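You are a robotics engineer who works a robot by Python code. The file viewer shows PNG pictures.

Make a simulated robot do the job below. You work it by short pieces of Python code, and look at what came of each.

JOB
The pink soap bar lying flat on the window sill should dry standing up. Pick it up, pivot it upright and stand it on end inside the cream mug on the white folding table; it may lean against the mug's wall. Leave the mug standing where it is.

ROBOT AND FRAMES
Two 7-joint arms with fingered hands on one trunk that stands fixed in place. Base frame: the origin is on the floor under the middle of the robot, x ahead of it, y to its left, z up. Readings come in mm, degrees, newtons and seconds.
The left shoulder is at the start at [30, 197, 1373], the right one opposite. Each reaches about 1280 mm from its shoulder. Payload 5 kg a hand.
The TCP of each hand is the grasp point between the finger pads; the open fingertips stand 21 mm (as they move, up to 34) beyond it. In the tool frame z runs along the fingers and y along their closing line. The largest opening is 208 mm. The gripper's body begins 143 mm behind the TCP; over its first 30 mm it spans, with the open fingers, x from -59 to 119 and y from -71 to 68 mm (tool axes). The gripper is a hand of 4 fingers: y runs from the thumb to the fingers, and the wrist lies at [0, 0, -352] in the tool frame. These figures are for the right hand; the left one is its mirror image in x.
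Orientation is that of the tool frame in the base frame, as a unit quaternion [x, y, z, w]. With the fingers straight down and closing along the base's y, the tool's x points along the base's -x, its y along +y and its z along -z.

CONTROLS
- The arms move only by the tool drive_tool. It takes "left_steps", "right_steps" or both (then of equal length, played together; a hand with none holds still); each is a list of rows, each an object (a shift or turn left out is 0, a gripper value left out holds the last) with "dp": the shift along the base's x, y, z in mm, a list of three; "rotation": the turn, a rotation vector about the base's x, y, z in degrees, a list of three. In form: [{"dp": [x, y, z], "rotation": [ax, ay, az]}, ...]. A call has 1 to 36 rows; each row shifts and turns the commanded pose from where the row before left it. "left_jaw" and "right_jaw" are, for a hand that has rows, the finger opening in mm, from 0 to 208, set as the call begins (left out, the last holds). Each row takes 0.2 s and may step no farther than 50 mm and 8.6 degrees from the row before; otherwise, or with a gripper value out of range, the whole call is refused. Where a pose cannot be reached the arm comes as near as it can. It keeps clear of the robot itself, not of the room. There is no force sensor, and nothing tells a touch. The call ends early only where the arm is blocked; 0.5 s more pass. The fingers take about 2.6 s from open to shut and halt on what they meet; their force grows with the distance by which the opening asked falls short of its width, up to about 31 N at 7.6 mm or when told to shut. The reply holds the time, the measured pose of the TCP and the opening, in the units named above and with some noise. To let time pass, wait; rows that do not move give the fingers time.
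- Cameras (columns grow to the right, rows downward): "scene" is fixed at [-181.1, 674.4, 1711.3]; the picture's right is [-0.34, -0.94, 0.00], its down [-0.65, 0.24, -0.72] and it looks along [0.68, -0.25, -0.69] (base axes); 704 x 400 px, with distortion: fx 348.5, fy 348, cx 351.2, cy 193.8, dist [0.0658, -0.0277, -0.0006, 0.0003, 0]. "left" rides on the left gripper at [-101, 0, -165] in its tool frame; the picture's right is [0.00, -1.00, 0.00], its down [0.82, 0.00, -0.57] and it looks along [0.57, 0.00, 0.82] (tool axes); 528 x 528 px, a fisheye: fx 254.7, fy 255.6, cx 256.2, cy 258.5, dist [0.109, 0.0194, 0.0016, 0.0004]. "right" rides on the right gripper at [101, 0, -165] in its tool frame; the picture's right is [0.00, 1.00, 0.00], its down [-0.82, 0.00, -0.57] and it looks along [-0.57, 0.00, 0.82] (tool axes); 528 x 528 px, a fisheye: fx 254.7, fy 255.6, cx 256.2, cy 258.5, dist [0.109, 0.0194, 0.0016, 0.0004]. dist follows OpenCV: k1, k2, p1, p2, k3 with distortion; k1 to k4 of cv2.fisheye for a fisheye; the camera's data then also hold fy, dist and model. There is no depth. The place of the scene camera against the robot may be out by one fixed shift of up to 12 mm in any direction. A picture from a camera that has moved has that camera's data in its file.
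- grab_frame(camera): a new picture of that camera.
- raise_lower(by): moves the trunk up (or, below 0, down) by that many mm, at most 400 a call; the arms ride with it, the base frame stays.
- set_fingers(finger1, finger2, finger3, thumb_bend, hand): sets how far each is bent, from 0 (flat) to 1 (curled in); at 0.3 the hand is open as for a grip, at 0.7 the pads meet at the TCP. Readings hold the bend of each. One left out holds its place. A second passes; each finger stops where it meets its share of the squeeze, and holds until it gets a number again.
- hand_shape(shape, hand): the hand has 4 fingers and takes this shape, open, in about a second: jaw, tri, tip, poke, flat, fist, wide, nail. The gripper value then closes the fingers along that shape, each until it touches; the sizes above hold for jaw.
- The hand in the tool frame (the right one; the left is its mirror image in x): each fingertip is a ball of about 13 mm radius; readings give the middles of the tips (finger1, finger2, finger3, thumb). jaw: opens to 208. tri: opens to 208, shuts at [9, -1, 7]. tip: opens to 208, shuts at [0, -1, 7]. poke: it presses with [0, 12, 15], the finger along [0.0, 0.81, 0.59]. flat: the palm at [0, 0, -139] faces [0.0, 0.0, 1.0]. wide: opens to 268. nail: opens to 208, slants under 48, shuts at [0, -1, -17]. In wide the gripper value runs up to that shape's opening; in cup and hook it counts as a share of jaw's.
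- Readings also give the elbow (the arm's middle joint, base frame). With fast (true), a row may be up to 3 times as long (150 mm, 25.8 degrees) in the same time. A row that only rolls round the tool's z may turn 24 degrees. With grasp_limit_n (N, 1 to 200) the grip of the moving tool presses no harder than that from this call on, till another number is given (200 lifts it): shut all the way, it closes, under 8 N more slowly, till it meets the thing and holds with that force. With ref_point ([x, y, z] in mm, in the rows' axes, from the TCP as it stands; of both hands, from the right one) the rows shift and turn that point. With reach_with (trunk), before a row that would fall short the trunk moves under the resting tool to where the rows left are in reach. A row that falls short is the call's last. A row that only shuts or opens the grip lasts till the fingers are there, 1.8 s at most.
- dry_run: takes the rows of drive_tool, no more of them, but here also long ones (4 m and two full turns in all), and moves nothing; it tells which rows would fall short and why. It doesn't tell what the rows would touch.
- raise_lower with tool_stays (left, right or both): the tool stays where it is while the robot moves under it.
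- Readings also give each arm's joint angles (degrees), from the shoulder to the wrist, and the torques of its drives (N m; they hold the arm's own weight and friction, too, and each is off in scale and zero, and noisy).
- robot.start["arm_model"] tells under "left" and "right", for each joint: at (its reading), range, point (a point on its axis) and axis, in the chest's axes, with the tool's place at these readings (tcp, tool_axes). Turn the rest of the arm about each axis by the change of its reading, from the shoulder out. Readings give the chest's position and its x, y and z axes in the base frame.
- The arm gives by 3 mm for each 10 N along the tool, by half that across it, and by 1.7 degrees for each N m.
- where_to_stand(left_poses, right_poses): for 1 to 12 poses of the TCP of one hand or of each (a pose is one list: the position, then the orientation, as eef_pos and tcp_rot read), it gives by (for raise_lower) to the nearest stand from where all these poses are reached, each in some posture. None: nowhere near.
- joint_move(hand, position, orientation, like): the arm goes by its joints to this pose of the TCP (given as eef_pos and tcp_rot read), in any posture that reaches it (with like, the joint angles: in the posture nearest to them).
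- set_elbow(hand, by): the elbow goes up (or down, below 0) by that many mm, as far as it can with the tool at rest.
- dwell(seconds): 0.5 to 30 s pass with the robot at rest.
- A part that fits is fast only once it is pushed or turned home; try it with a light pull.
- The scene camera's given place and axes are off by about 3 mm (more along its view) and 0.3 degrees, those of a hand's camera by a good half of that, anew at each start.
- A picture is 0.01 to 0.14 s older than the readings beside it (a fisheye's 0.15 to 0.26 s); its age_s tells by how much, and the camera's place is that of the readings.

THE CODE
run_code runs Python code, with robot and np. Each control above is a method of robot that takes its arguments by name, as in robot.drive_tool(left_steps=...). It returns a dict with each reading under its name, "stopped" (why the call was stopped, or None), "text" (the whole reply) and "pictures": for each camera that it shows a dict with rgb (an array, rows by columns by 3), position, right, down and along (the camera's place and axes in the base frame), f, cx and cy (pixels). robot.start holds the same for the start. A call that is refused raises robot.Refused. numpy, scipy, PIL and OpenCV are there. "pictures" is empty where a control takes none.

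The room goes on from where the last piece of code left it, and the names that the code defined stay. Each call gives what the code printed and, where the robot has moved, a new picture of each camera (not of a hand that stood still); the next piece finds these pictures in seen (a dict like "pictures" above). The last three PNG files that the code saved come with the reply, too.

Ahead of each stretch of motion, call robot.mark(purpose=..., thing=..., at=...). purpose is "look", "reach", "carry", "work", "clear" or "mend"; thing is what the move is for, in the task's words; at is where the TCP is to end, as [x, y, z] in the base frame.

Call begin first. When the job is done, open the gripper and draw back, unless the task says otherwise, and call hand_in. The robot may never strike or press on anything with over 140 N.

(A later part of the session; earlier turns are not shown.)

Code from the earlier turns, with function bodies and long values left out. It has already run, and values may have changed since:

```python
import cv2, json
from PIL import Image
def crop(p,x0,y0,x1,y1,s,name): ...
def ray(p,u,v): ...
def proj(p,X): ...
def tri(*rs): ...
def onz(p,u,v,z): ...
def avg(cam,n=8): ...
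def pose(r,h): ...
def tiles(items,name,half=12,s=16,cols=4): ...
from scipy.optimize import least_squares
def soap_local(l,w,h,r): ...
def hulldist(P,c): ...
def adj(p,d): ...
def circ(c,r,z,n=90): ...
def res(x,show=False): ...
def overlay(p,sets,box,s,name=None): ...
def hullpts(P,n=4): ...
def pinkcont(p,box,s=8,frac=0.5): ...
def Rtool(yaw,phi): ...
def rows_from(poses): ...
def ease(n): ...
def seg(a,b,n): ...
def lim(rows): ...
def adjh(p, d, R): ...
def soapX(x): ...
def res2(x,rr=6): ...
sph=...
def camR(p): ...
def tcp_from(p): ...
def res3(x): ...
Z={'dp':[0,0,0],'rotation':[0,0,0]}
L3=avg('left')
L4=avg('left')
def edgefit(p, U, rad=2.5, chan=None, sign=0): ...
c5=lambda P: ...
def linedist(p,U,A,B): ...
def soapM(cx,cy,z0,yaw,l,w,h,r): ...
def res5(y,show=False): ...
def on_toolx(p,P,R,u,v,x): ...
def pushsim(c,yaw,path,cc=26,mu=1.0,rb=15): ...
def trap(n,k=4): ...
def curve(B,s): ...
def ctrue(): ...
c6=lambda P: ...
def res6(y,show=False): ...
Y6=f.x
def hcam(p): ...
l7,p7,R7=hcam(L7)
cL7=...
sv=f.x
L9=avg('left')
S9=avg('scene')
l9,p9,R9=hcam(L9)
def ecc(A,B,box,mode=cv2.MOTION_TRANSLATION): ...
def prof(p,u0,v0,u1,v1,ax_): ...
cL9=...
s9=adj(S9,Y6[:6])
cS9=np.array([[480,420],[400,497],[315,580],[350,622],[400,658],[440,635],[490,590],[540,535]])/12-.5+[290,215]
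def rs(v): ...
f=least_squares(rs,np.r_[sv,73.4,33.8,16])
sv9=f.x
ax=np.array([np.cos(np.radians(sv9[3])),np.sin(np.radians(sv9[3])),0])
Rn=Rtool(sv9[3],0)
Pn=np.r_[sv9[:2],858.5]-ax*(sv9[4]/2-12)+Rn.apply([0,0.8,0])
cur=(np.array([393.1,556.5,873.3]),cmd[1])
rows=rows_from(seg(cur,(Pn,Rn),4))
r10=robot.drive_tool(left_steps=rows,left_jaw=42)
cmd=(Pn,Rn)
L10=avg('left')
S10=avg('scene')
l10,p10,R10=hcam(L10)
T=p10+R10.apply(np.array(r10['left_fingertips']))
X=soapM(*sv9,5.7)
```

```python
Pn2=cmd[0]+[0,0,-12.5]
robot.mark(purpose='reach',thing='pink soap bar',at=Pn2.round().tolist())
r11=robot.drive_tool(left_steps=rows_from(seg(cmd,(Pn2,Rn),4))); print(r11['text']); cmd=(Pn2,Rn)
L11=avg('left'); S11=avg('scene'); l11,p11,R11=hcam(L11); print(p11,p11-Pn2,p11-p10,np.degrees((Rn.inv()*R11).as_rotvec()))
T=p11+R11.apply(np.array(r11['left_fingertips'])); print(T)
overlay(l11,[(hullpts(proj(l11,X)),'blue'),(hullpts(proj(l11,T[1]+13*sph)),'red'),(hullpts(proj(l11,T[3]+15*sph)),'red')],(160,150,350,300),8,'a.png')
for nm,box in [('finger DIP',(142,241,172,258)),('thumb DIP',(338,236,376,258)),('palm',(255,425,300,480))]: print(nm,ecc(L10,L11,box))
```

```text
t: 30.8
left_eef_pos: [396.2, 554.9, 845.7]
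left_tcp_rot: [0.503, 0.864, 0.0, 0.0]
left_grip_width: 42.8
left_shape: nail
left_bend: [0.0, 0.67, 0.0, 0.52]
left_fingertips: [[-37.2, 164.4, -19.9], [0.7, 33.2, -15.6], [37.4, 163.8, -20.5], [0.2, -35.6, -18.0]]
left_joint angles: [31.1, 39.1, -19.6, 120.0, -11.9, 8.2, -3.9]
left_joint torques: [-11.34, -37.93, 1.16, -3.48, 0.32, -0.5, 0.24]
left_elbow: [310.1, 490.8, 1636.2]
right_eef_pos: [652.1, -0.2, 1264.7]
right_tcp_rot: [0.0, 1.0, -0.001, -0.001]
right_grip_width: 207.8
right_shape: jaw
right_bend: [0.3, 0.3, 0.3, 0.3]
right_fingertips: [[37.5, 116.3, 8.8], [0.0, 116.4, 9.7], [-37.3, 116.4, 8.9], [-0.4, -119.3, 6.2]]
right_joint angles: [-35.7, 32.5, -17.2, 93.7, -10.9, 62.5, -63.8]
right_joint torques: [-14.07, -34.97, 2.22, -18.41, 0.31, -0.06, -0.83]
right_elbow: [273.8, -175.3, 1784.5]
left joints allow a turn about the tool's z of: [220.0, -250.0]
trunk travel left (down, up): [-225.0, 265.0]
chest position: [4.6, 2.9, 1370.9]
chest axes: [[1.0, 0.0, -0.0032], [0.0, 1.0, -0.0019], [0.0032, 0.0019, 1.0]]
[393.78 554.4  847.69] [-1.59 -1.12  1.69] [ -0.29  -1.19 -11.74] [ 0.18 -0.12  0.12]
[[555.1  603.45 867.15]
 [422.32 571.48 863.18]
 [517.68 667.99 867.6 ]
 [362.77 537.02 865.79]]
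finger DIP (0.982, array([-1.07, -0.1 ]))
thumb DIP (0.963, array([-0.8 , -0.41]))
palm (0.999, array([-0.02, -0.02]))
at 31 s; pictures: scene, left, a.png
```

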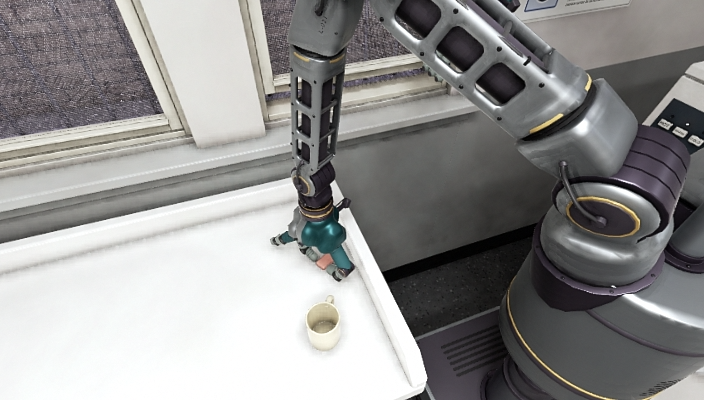

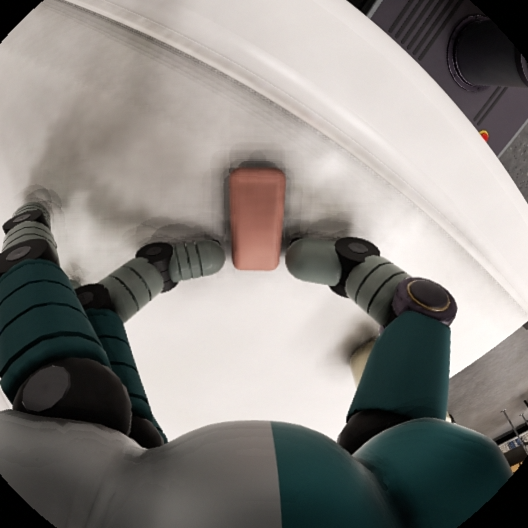

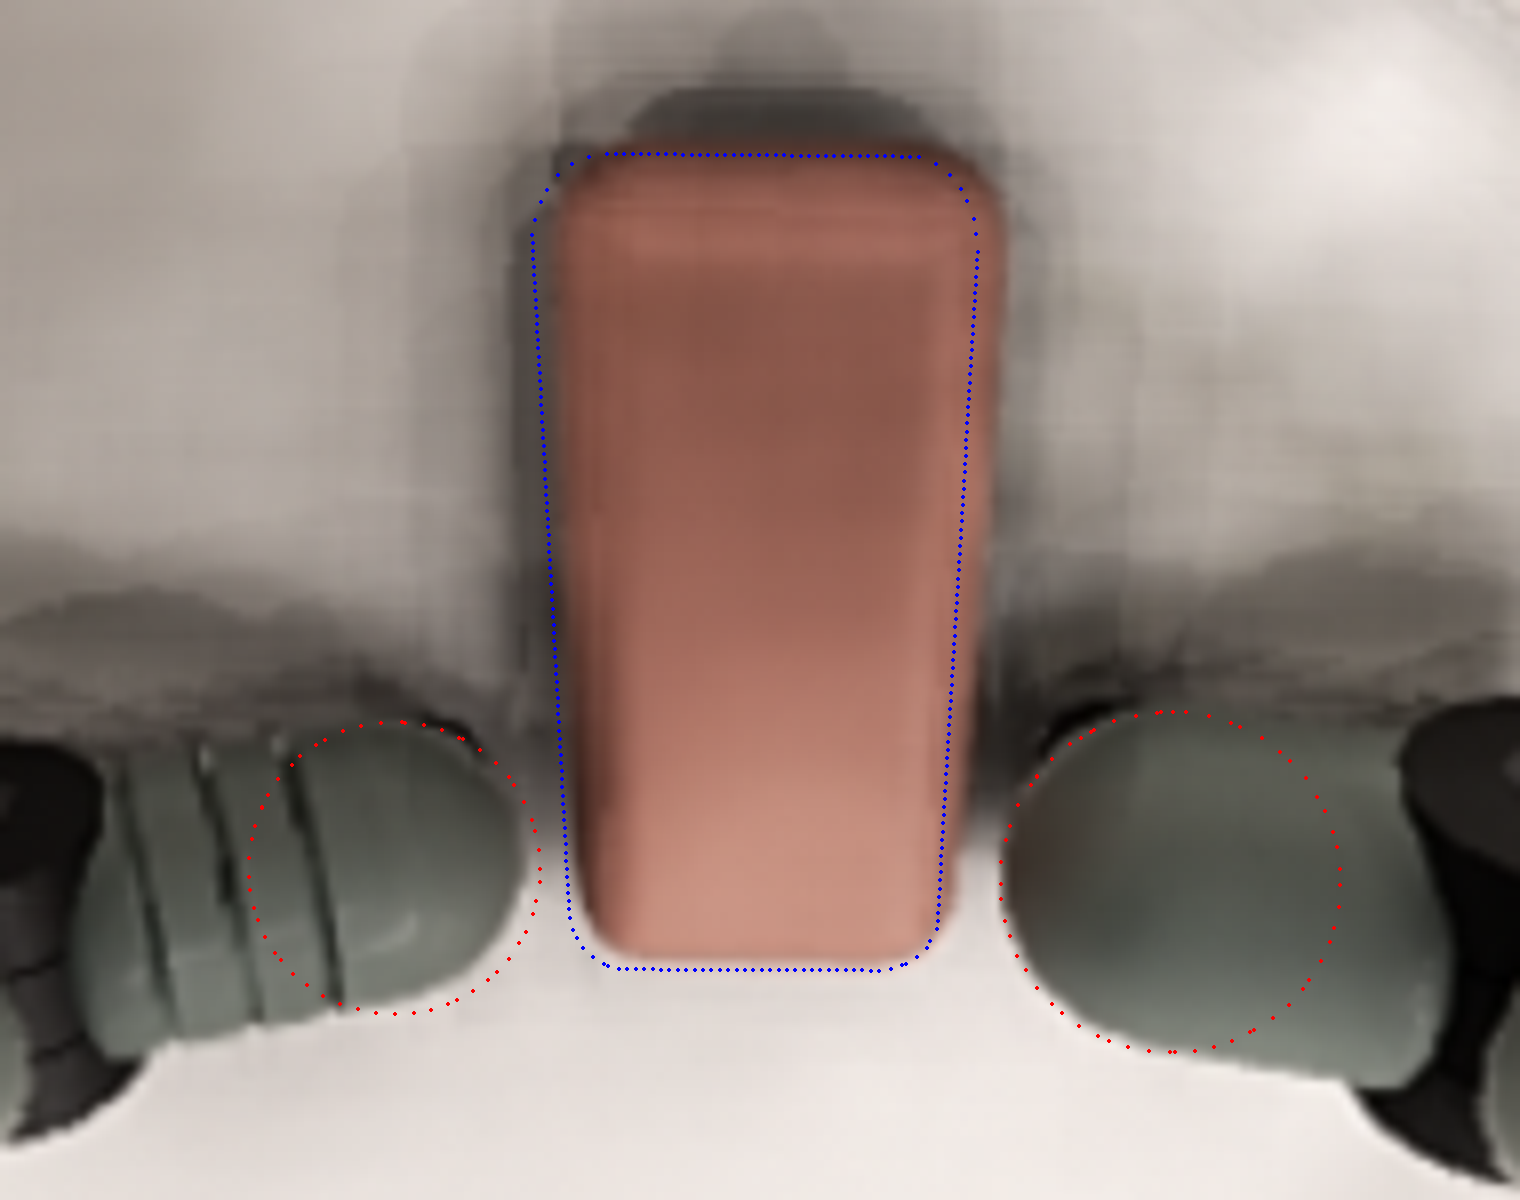

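```python
Pn3=cmd[0]+[0,0,-1.5]
robot.mark(purpose='reach',thing='pink soap bar',at=Pn3.round().tolist())
r12=robot.drive_tool(left_steps=[{'dp':[0,0,-1.5],'rotation':[0,0,0]},Z,Z,Z,Z,Z],left_jaw=0,grasp_limit_n=5); print(r12['text']); cmd=(Pn3,Rn)
L12=avg('left'); l12,p12,R12=hcam(L12); print(p12,p12-Pn3,p12-p11,np.degrees((Rn.inv()*R12).as_rotvec()))
T=p12+R12.apply(np.array(r12['left_fingertips'])); print(T)
overlay(l12,[(hullpts(proj(l12,T[1]+13*sph)),'red'),(hullpts(proj(l12,T[3]+15*sph)),'red')],(160,150,350,300),8,'a.png')
```

```text
t: 32.5
left_eef_pos: [398.7, 556.9, 848.7]
left_tcp_rot: [0.503, 0.864, 0.014, 0.009]
left_grip_width: 31.0
left_shape: nail
left_bend: [0.09, 0.7, 0.1, 0.54]
left_fingertips: [[-36.7, 149.5, -7.1], [0.2, 28.2, -16.2], [36.9, 149.0, -8.2], [-0.1, -31.9, -18.9]]
left_joint angles: [31.2, 38.8, -19.7, 121.1, -12.0, 5.3, -3.9]
left_joint torques: [-9.5, -32.48, -1.11, 1.35, 0.17, 2.23, 0.24]
left_elbow: [306.3, 485.9, 1632.7]
right_eef_pos: [652.3, -0.1, 1264.5]
right_tcp_rot: [0.0, 1.0, -0.001, -0.001]
right_grip_width: 207.8
right_shape: jaw
right_bend: [0.3, 0.3, 0.3, 0.3]
right_fingertips: [[37.5, 116.3, 8.8], [0.0, 116.4, 9.7], [-37.3, 116.4, 8.9], [-0.4, -119.3, 6.2]]
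right_joint angles: [-35.7, 32.5, -17.2, 93.7, -10.9, 62.5, -63.8]
right_joint torques: [-13.2, -37.12, 3.47, -16.48, 0.33, -0.21, -1.0]
right_elbow: [272.3, -176.9, 1785.9]
left joints allow a turn about the tool's z of: [220.0, -250.0]
trunk travel left (down, up): [-225.0, 265.0]
chest position: [4.7, 2.7, 1371.0]
chest axes: [[1.0, 0.0, -0.0033], [0.0, 1.0, -0.0017], [0.0033, 0.0017, 1.0]]
[399.81 557.19 849.12] [4.44 1.68 4.62] [6.03 2.8  1.44] [-1.95 -0.08  0.26]
[[547.7  598.74 861.35]
 [423.75 571.   866.27]
 [510.98 662.53 862.33]
 [371.54 541.11 866.93]]
at 33 s; pictures: scene, left, a.png
```

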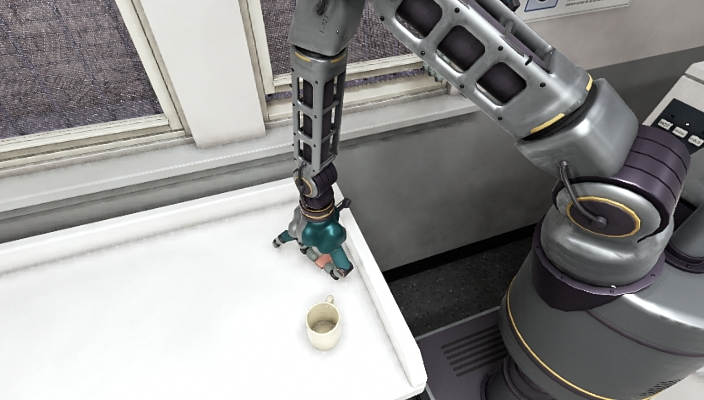

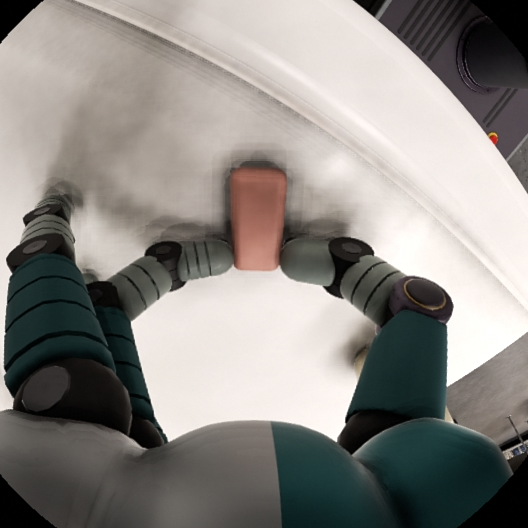

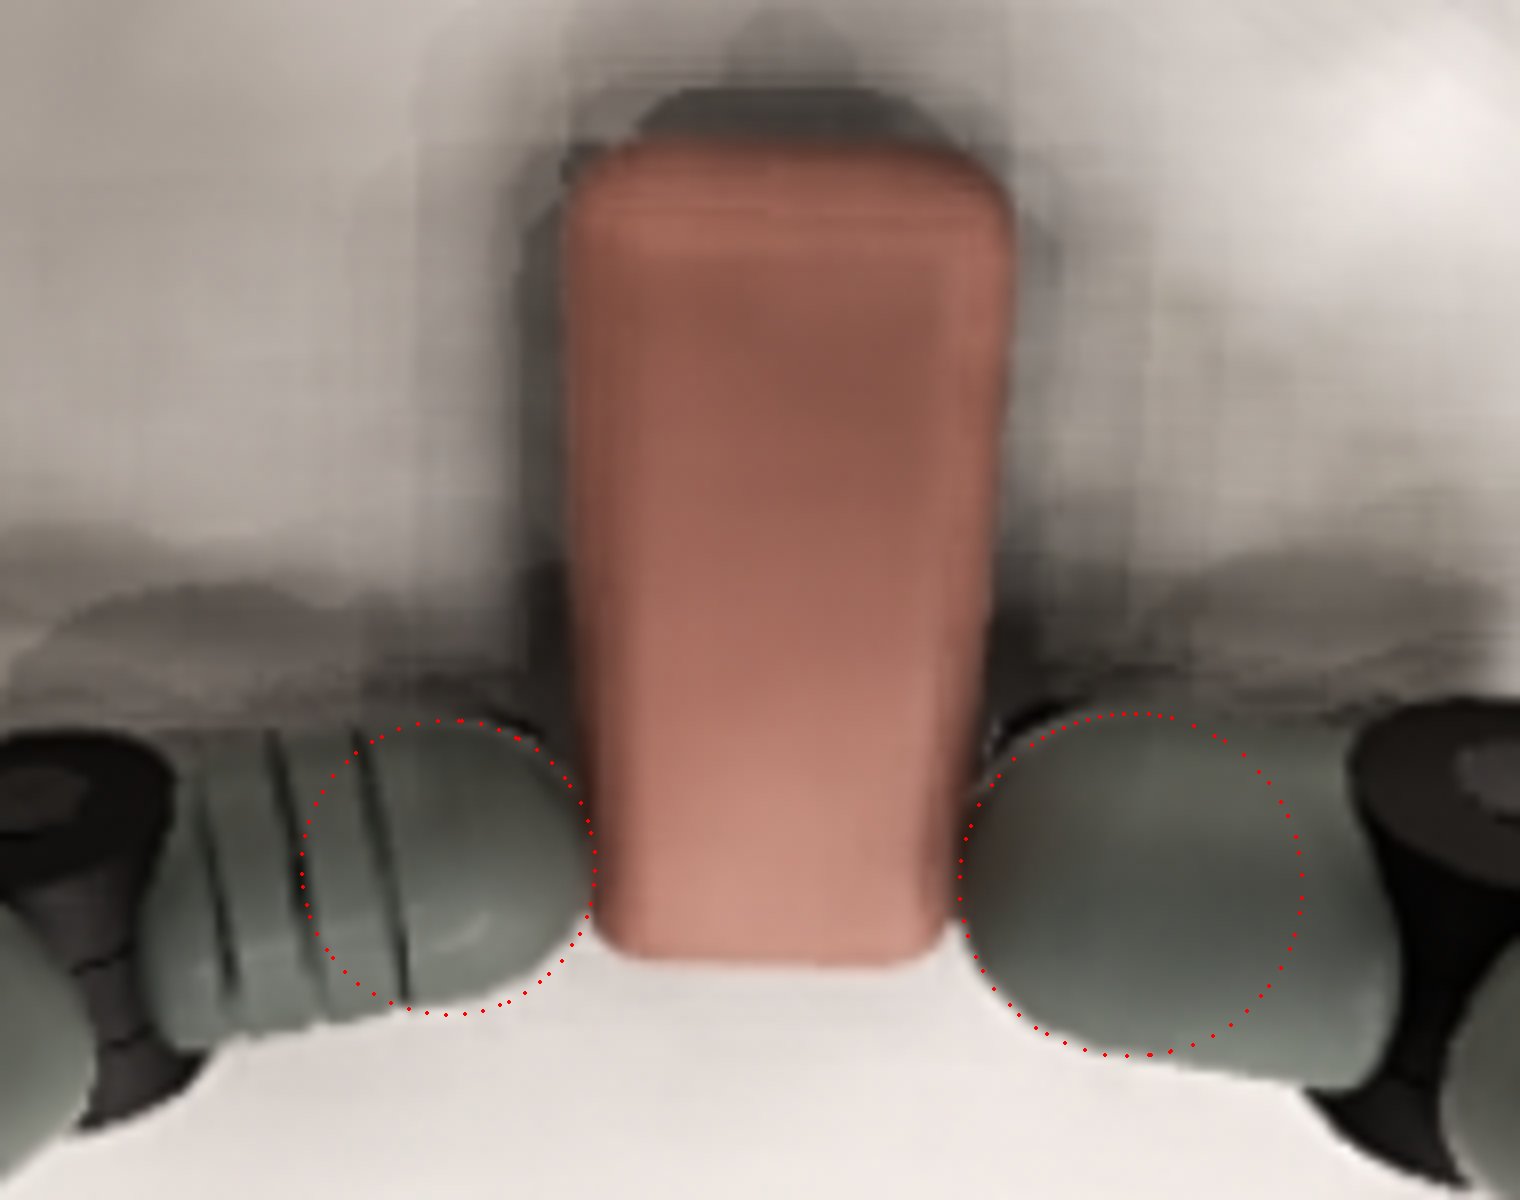

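```python
print(robot.dry_run(left_steps=[Z])['text'])
robot.mark(purpose='mend',thing='pink soap bar',at=Pn3.round().tolist())
r13=robot.set_fingers(finger1=0,finger3=0,hand='left'); print(r13['text'])
L13=avg('left'); l13,p13,R13=hcam(L13); print(p13,p13-Pn3,p13-p11,np.degrees((Rn.inv()*R13).as_rotvec()))
T=p13+R13.apply(np.array(r13['left_fingertips'])); print(T)
overlay(l13,[(hullpts(proj(l13,T[1]+13*sph)),'red'),(hullpts(proj(l13,T[3]+15*sph)),'red')],(160,150,350,300),8,'a.png')
```

```text
every row is in reach
left fingertips at the last pose, as now bent (base frame): [[544.0, 597.0, 853.0], [419.0, 568.0, 861.0], [506.0, 660.0, 853.0], [367.0, 539.0, 864.0]]
t: 33.8
left_eef_pos: [396.7, 555.8, 846.9]
left_tcp_rot: [0.503, 0.864, 0.001, 0.002]
left_grip_width: 179.8
left_shape: fingers
left_bend: [0.02, 0.7, 0.0, 0.54]
left_fingertips: [[-37.9, 157.9, -15.2], [0.2, 28.2, -16.2], [36.8, 163.6, -17.8], [-0.1, -31.9, -18.9]]
left_joint angles: [31.1, 39.1, -19.6, 120.1, -11.9, 7.8, -3.9]
left_joint torques: [-10.35, -36.41, 2.03, -2.53, 0.39, 0.1, 0.24]
left_elbow: [308.1, 490.1, 1632.8]
right_eef_pos: [652.3, 0.0, 1264.5]
right_tcp_rot: [0.0, 1.0, -0.001, -0.001]
right_grip_width: 207.8
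right_shape: jaw
right_bend: [0.3, 0.3, 0.3, 0.3]
right_fingertips: [[37.5, 116.3, 8.8], [0.0, 116.4, 9.7], [-37.3, 116.4, 8.9], [-0.4, -119.3, 6.2]]
right_joint angles: [-35.7, 32.5, -17.2, 93.7, -10.9, 62.5, -63.8]
right_joint torques: [-13.2, -35.95, 4.17, -16.79, 0.38, -0.2, -0.86]
right_elbow: [273.3, -174.1, 1787.1]
trunk travel left (down, up): [-225.0, 265.0]
chest position: [4.7, 2.9, 1370.9]
chest axes: [[1.0, 0.0, -0.0033], [0.0, 1.0, -0.0019], [0.0033, 0.0019, 1.0]]
[395.64 555.11 846.92] [ 0.27 -0.41  2.42] [ 1.86  0.71 -0.77] [-0.12 -0.27  0.19]
[[551.61 600.12 862.63]
 [420.   569.25 863.18]
 [519.69 667.91 864.9 ]
 [367.87 539.33 865.75]]
at 34 s; pictures: scene, left, a.png
```

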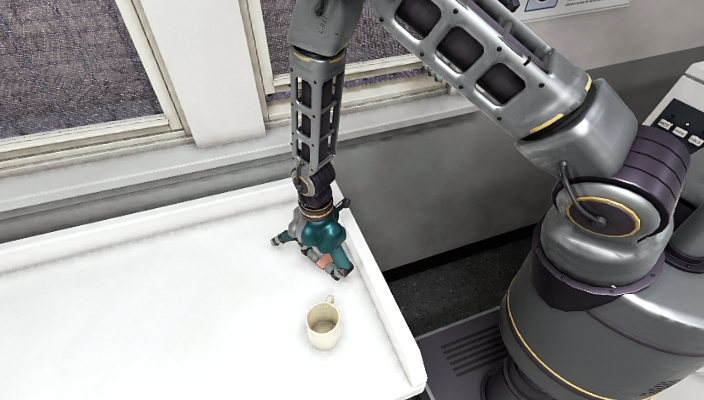

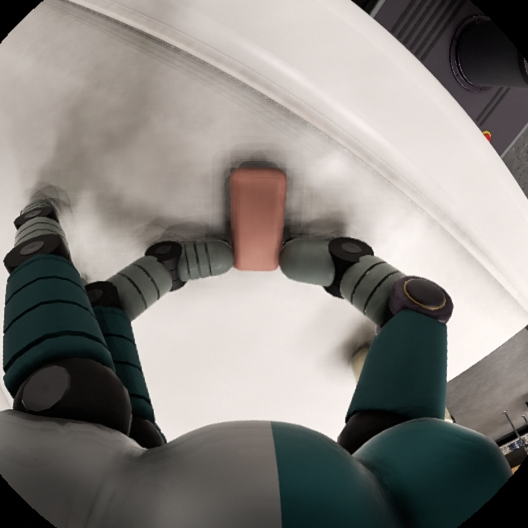

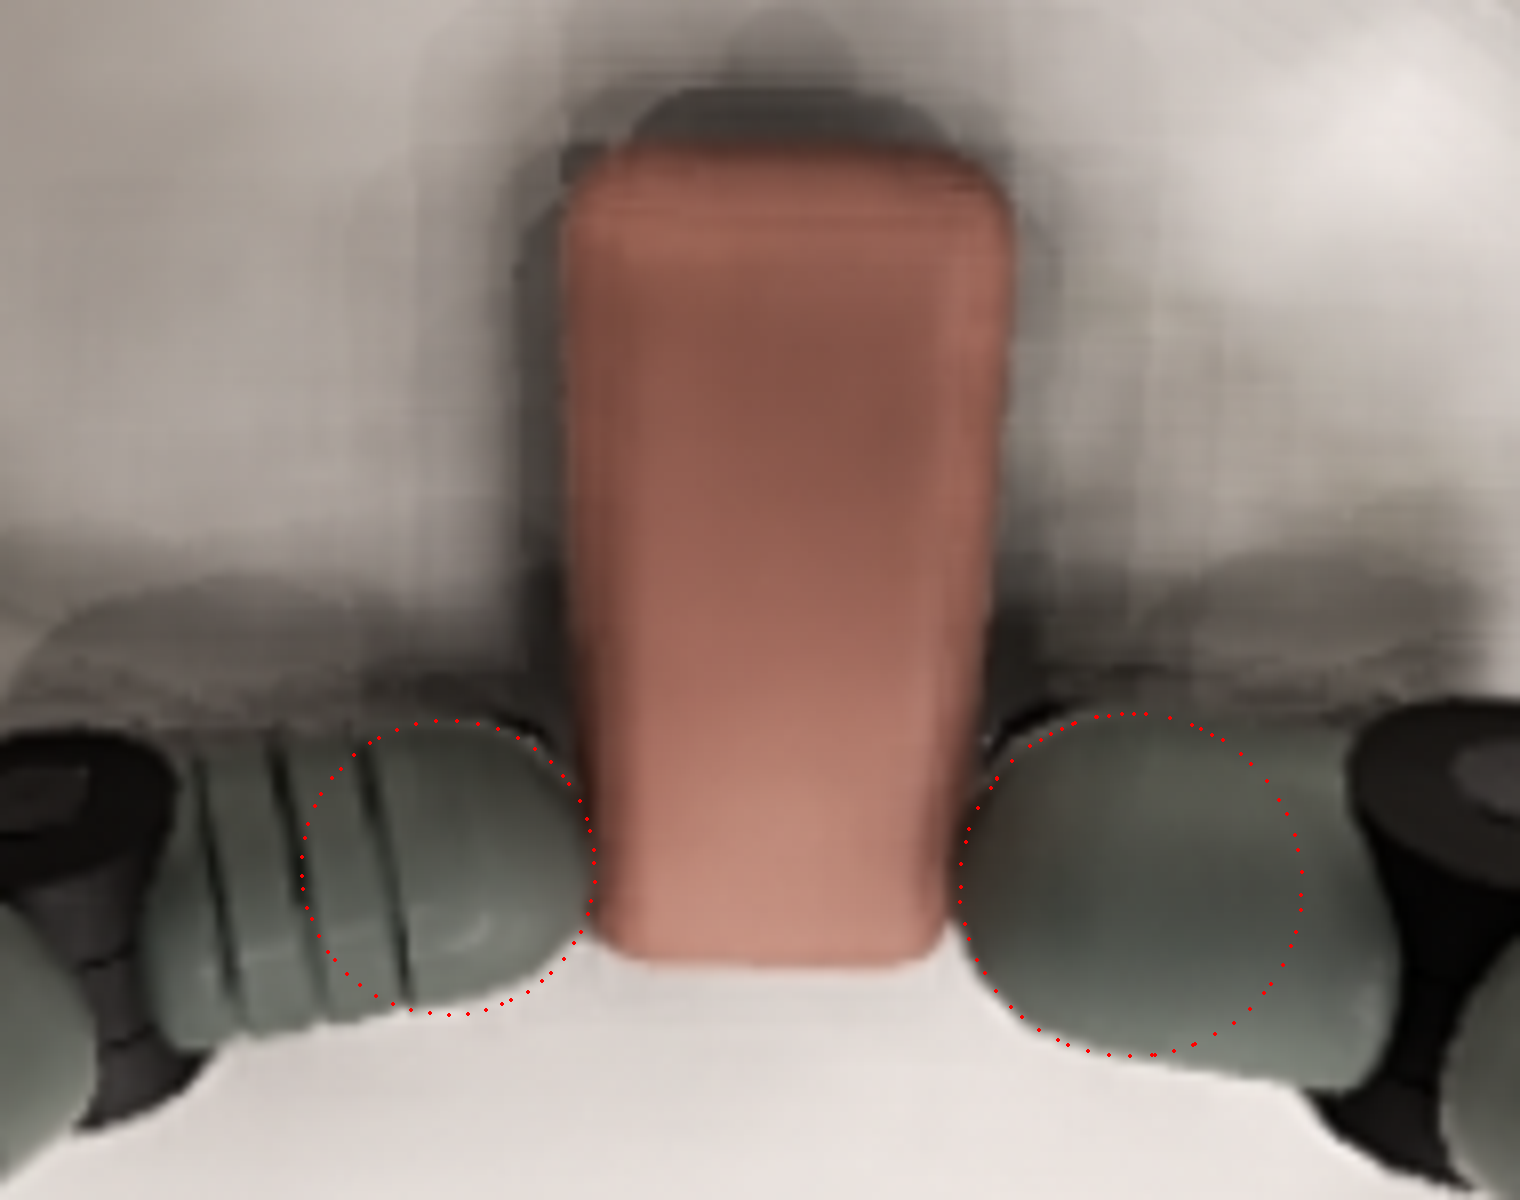

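```python
P14=cmd[0]+[0,0,26]
robot.mark(purpose='carry',thing='pink soap bar',at=P14.round().tolist())
r14=robot.drive_tool(left_steps=[{'dp':[0,0,d],'rotation':[0,0,0]} for d in [4,8,8,6]]); print(r14['text']); cmd=(P14,Rn)
L14=avg('left'); l14,p14,R14=hcam(L14); print(p14,p14-P14)
def cmpgrip(A,B):
    for nm,box in [('finger DIP',(150,240,182,258)),('thumb DIP',(330,237,372,258)),('palm',(255,425,300,480))]:
        try: print(nm,ecc(A,B,box))
        except Exception as e: print(nm,'no match')
    for p in [A,B]:
        out=[]
        for (u0,v0,u1,v1,ax_,o) in [(246,158,270,282,1,158),(220,182,298,196,0,220),(220,212,298,226,0,220)]:
            m=prof(p,u0,v0,u1,v1,ax_); xs=np.arange(0,len(m)-1,.02); mi=np.interp(xs,np.arange(len(m)),m); lo=np.median(np.r_[m[:4],m[-4:]]); th=lo+.5*(np.median(m[m>m.max()*.5])-lo); k=xs[mi>th]+o; out+=[float(round(k[0],1)),float(round(k[-1],1))]
        print(out)
    Image.fromarray(np.hstack([np.asarray(Image.fromarray(p['rgb']).crop((200,155,320,295)).resize((720,840),Image.BICUBIC)) for p in [A,B]])).save('a.png')
cmpgrip(L13,L14)
```

```text
t: 35.1
left_eef_pos: [394.1, 553.7, 871.0]
left_tcp_rot: [0.503, 0.864, 0.0, 0.0]
left_grip_width: 181.3
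left_shape: fingers
left_bend: [0.02, 0.7, 0.0, 0.54]
left_fingertips: [[-37.2, 161.3, -15.8], [-0.6, 28.1, -14.7], [36.8, 165.1, -21.8], [-0.2, -32.5, -17.9]]
left_joint angles: [29.7, 36.3, -20.4, 121.4, -12.0, 9.7, -3.8]
left_joint torques: [-10.82, -39.01, 1.49, -4.97, 0.18, -0.35, 0.23]
left_elbow: [297.2, 479.1, 1653.0]
right_eef_pos: [652.4, -0.1, 1264.5]
right_tcp_rot: [0.0, 1.0, -0.001, -0.001]
right_grip_width: 207.8
right_shape: jaw
right_bend: [0.3, 0.3, 0.3, 0.3]
right_fingertips: [[37.5, 116.3, 8.8], [0.0, 116.4, 9.7], [-37.3, 116.4, 8.9], [-0.4, -119.3, 6.2]]
right_joint angles: [-35.7, 32.5, -17.2, 93.7, -10.9, 62.5, -63.8]
right_joint torques: [-13.99, -37.87, 3.97, -16.5, 0.38, -0.11, -0.88]
right_elbow: [273.3, -174.1, 1787.1]
left joints allow a turn about the tool's z of: [220.0, -250.0]
trunk travel left (down, up): [-225.0, 265.0]
chest position: [4.8, 3.0, 1370.9]
chest axes: [[1.0, 0.0, -0.0034], [0.0, 1.0, -0.002], [0.0034, 0.002, 1.0]]
[395.06 554.02 870.77] [-0.32 -1.49  0.27]
finger DIP (0.947, array([-0.55,  0.46]))
thumb DIP (0.966, array([1.37, 0.62]))
palm (0.999, array([0.01, 0.01]))
[166.8, 269.8, 229.7, 286.0, 230.1, 283.8]
[166.3, 269.5, 230.9, 285.3, 231.5, 283.2]
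at 35 s; pictures: scene, left, a.png
```

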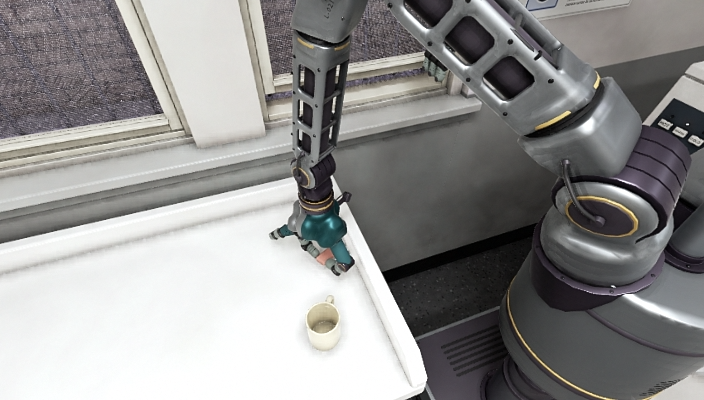

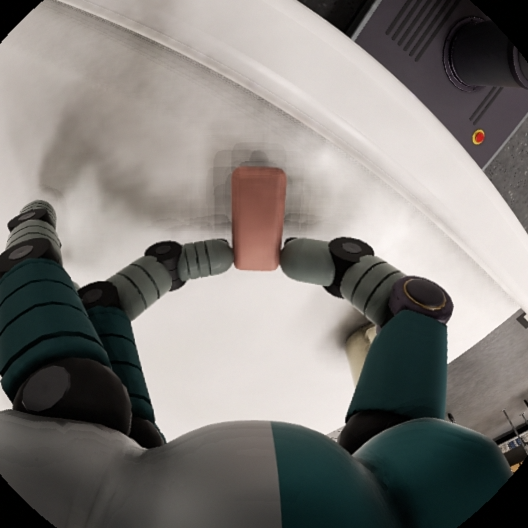

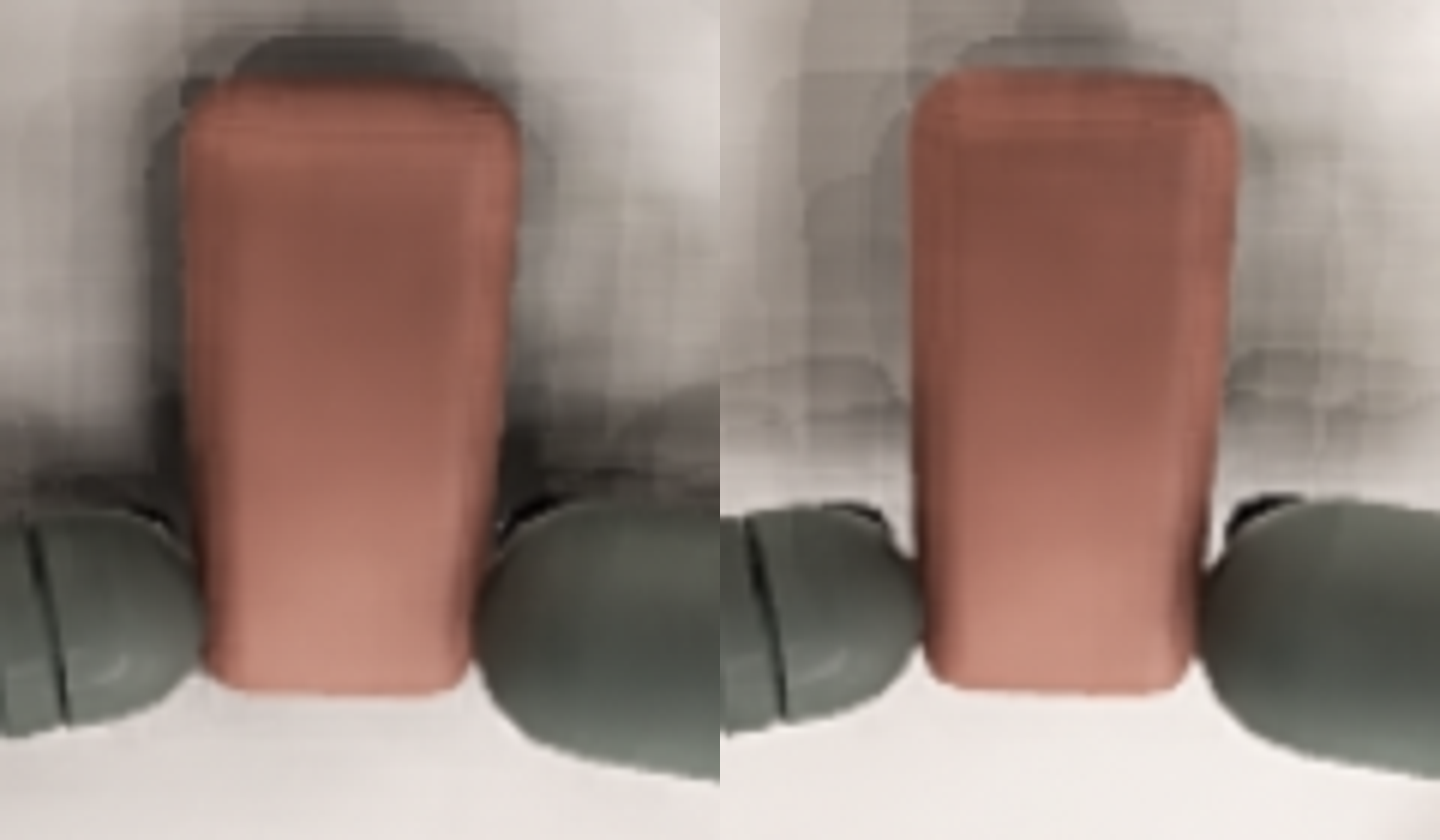

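```python
r15=robot.dwell(seconds=4); print(r15['left_fingertips'],r15['left_bend'],r15['left_eef_pos'],r15['t'])
L15=avg('left'); cmpgrip(L14,L15)
for nm,box in [('soap far end',(226,160,292,190)),('soap near end',(236,255,280,278))]: print(nm,ecc(L14,L15,box))
```

```text
[[-37.2, 161.3, -15.8], [-0.6, 28.1, -14.7], [36.8, 165.1, -21.8], [-0.2, -32.5, -17.9]] [0.02, 0.7, 0.0, 0.54] [394.3, 554.0, 871.0] 39.1
finger DIP (1.0, array([-0.02,  0.01]))
thumb DIP (1.0, array([0.  , 0.01]))
palm (1.0, array([-0.,  0.]))
[166.3, 269.5, 230.9, 285.3, 231.5, 283.2]
[166.3, 269.4, 231.0, 285.3, 231.5, 283.2]
soap far end (0.994, array([-0.03, -0.04]))
soap near end (1.0, array([0.02, 0.01]))
at 39 s; pictures: scene, a.png
```

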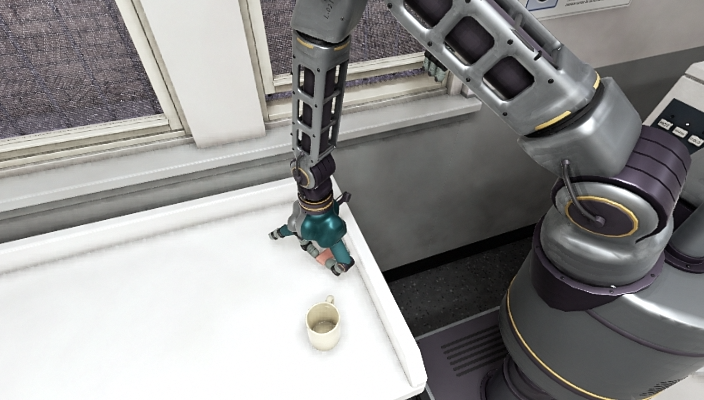

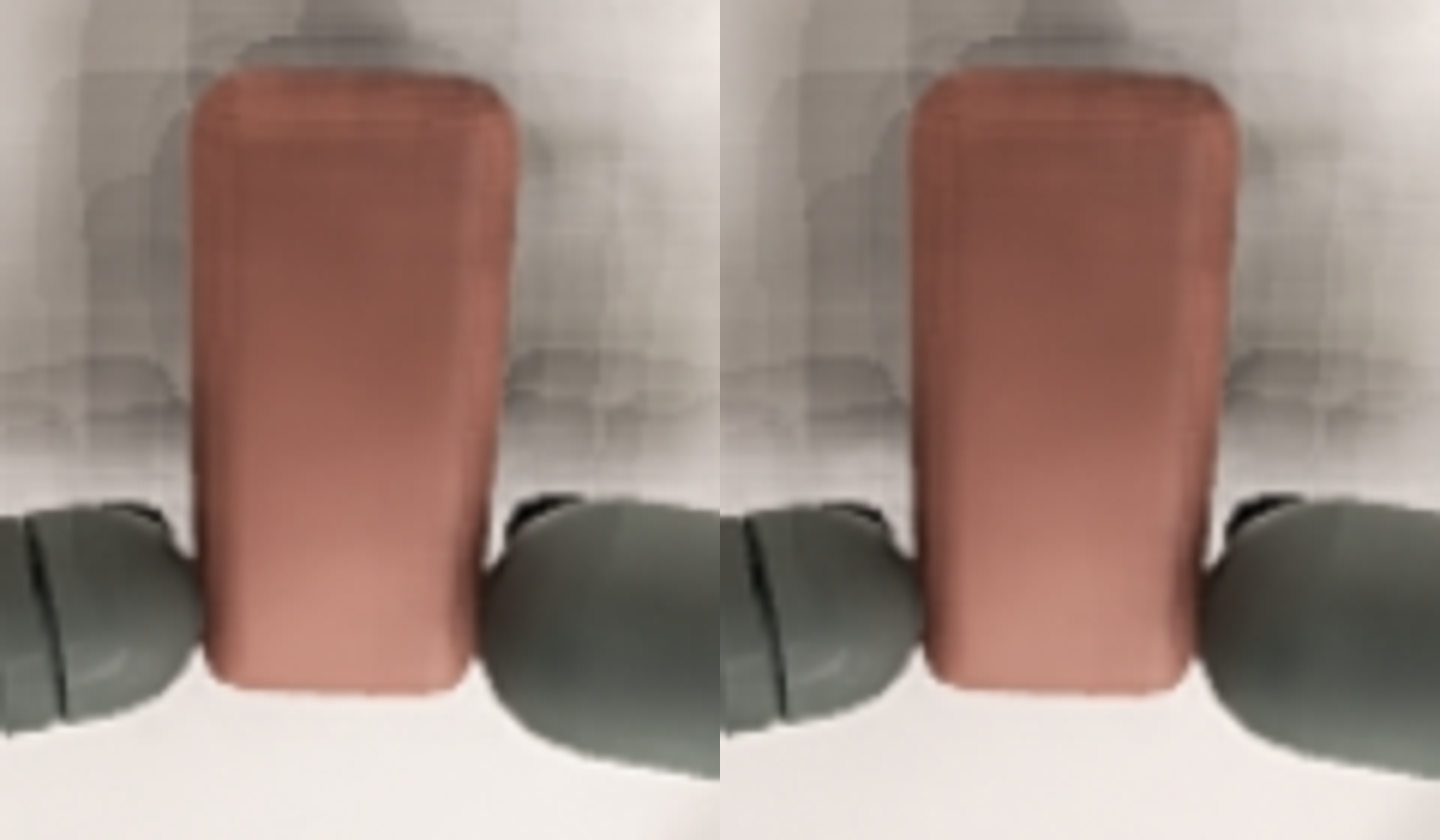

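```python
mug=np.array([194.2,610.9,945.0]); ZT=849
Rm=Rtool(0,-80); am=np.array([1.,0,0]); pin_t=np.array([0,-1.5,-9.])
Ph=mug-am*19+[0,0,86]-Rm.apply(pin_t); print(Ph)
cur=(np.array([394.8,554.3,870.8]),Rn)
n=32; e=trap(n,6)
pos=curve([cur[0],[396,575,950],[370,612,1050],[270,Ph[1],1045],Ph],e)
sm=lambda t:(lambda u:u*u*(3-2*u))(np.clip(t,0,1))
t=np.linspace(0,1,n+1); yaws=sv9[3]+(0-sv9[3])*sm(t/.62); phis=-80*sm((t-.08)/.78)
ps=[(p,Rtool(y_,f_)) for p,y_,f_ in zip(pos,yaws,phis)]; rows=rows_from(ps); print(lim(rows))
body=np.array([[x,y,z] for x in [-63,63] for y in [-75,70] for z in [-143,-221]]+[[-122,y,z] for y in [-15,15] for z in [-150,-190]]+[[x,y,z] for x,y in [(-62,0),(62,0),(0,62),(0,-62)] for z in [-280,-352,-410]]+[[x,178,-8] for x in [-51,51]]+[[x,-112,-70] for x in [-25,25]]+[[x,y,-2] for x in [-19,19] for y in [-75,-35,30,70]]+[[-63,y,z] for y in [-18,16] for z in [-17,-1]],float)
def clear(P):
    dt=P[:,2]-ZT; dw=np.hypot(np.maximum(0,np.maximum(P[:,1]-463,427-P[:,1])),np.maximum(0,P[:,2]-927)); df=np.hypot(np.maximum(0,672-P[:,0]),np.maximum(0,P[:,2]-927))
    dm=np.hypot(np.maximum(0,np.hypot(P[:,0]-mug[0],P[:,1]-mug[1])-40),np.maximum(0,P[:,2]-945)); dh=np.hypot(np.maximum(0,np.hypot(P[:,0]-240,P[:,1]-578)-18),np.maximum(0,P[:,2]-942))
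    return [int(v.min()) for v in (dt,dw,df,dm,dh)]
for (p,R),y_,f_ in list(zip(ps,yaws,phis))[::2]: print(p.round(),round(y_),round(f_),clear(p+R.apply(body)))
print('low',clear(Ph-[0,0,68]+Rm.apply(body[:-4])))
d=robot.dry_run(left_steps=rows+[{'dp':[0,0,-34],'rotation':[0,0,0]}]*2); print(d['text'])
```

```text
[ 166.34  612.4  1029.44]
(np.float64(12.712529372176476), np.float64(6.261109160051922))
[395. 554. 871.] -60 0 [22, 19, 97, 88, 55]
[395. 556. 877.] -59 0 [28, 23, 98, 90, 57]
[394. 560. 891.] -54 -1 [42, 35, 103, 98, 66]
[392. 566. 913.] -47 -4 [60, 38, 114, 113, 79]
[387. 574. 937.] -39 -10 [78, 41, 133, 116, 82]
[380. 581. 960.] -30 -17 [93, 52, 161, 120, 87]
[368. 589. 982.] -21 -26 [106, 68, 192, 123, 97]
[ 353.  595. 1001.] -13 -35 [116, 85, 184, 124, 102]
[ 333.  601. 1016.] -6 -45 [123, 98, 182, 124, 107]
[ 311.  606. 1027.] -1 -54 [127, 108, 176, 114, 95]
[ 286.  609. 1033.] 0 -63 [128, 114, 182, 89, 69]
[ 261.  611. 1036.] 0 -70 [123, 115, 181, 60, 45]
[ 236.  612. 1037.] 0 -76 [106, 108, 152, 36, 33]
[ 210.  612. 1035.] 0 -79 [94, 103, 132, 28, 31]
[ 187.  612. 1032.] 0 -80 [89, 100, 135, 25, 33]
[ 173.  612. 1030.] 0 -80 [87, 98, 141, 23, 38]
[ 166.  612. 1029.] 0 -80 [86, 97, 144, 22, 41]
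low [18, 43, 101, 0, 50]
every row is in reach
left fingertips at the last pose, as now bent (base frame): [[190.0, 773.0, 928.0], [182.0, 640.0, 964.0], [182.0, 777.0, 1001.0], [184.0, 580.0, 965.0]]
at 39 s; pictures: scene
```

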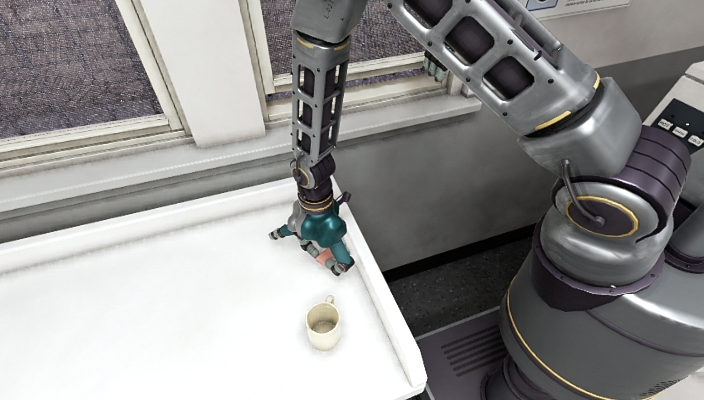

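```python
robot.mark(purpose='carry',thing='pink soap bar',at=Ph.round().tolist())
r16=robot.drive_tool(left_steps=rows); print(r16['text']); cmd=(Ph,Rm)
L16=avg('left'); S16=avg('scene'); l16,p16,R16=hcam(L16); print(p16,p16-Ph,np.degrees((Rm.inv()*R16).as_rotvec()))
cmpgrip(L15,L16)
crop(L16,160,60,360,300,5,'b.png'); crop(S16,275,275,375,375,11,'c.png')
```

```text
t: 46.0
left_eef_pos: [166.9, 613.2, 1029.6]
left_tcp_rot: [0.002, 0.766, 0.0, -0.643]
left_grip_width: 181.2
left_shape: fingers
left_bend: [0.02, 0.7, 0.0, 0.54]
left_fingertips: [[-37.2, 161.3, -15.8], [-0.6, 28.1, -14.7], [36.8, 165.1, -21.8], [-0.2, -32.5, -17.9]]
left_joint angles: [7.5, 75.5, -59.0, 93.9, -9.9, 79.3, 50.2]
left_joint torques: [-15.32, -39.37, -17.87, 0.97, -3.15, 3.93, 0.64]
left_elbow: [489.2, 321.0, 1431.7]
right_eef_pos: [652.3, 0.1, 1264.5]
right_tcp_rot: [0.0, 1.0, -0.001, -0.001]
right_grip_width: 207.8
right_shape: jaw
right_bend: [0.3, 0.3, 0.3, 0.3]
right_fingertips: [[37.5, 116.3, 8.8], [0.0, 116.4, 9.7], [-37.3, 116.4, 8.9], [-0.4, -119.3, 6.2]]
right_joint angles: [-35.7, 32.5, -17.1, 93.8, -10.9, 62.5, -63.7]
right_joint torques: [-14.21, -36.52, 3.34, -16.18, 0.17, -0.12, -1.0]
right_elbow: [273.3, -174.1, 1787.1]
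left joints allow a turn about the tool's z of: [260.0, -160.0]
trunk travel left (down, up): [-225.0, 265.0]
chest position: [5.3, 2.9, 1370.9]
chest axes: [[1.0, 0.0, -0.0038], [0.0, 1.0, -0.0019], [0.0038, 0.0019, 1.0]]
[ 167.59  614.1  1028.43] [ 1.25  1.7  -1.01] [-0.03  0.12  0.23]
finger DIP (0.812, array([ 0.33, -0.83]))
thumb DIP no match
palm (0.737, array([-0.3, -2.5]))
[166.3, 269.4, 231.0, 285.3, 231.5, 283.2]
[165.5, 267.5, 230.6, 286.1, 231.7, 283.8]
at 46 s; pictures: scene, left, a.png, b.png, c.png
```

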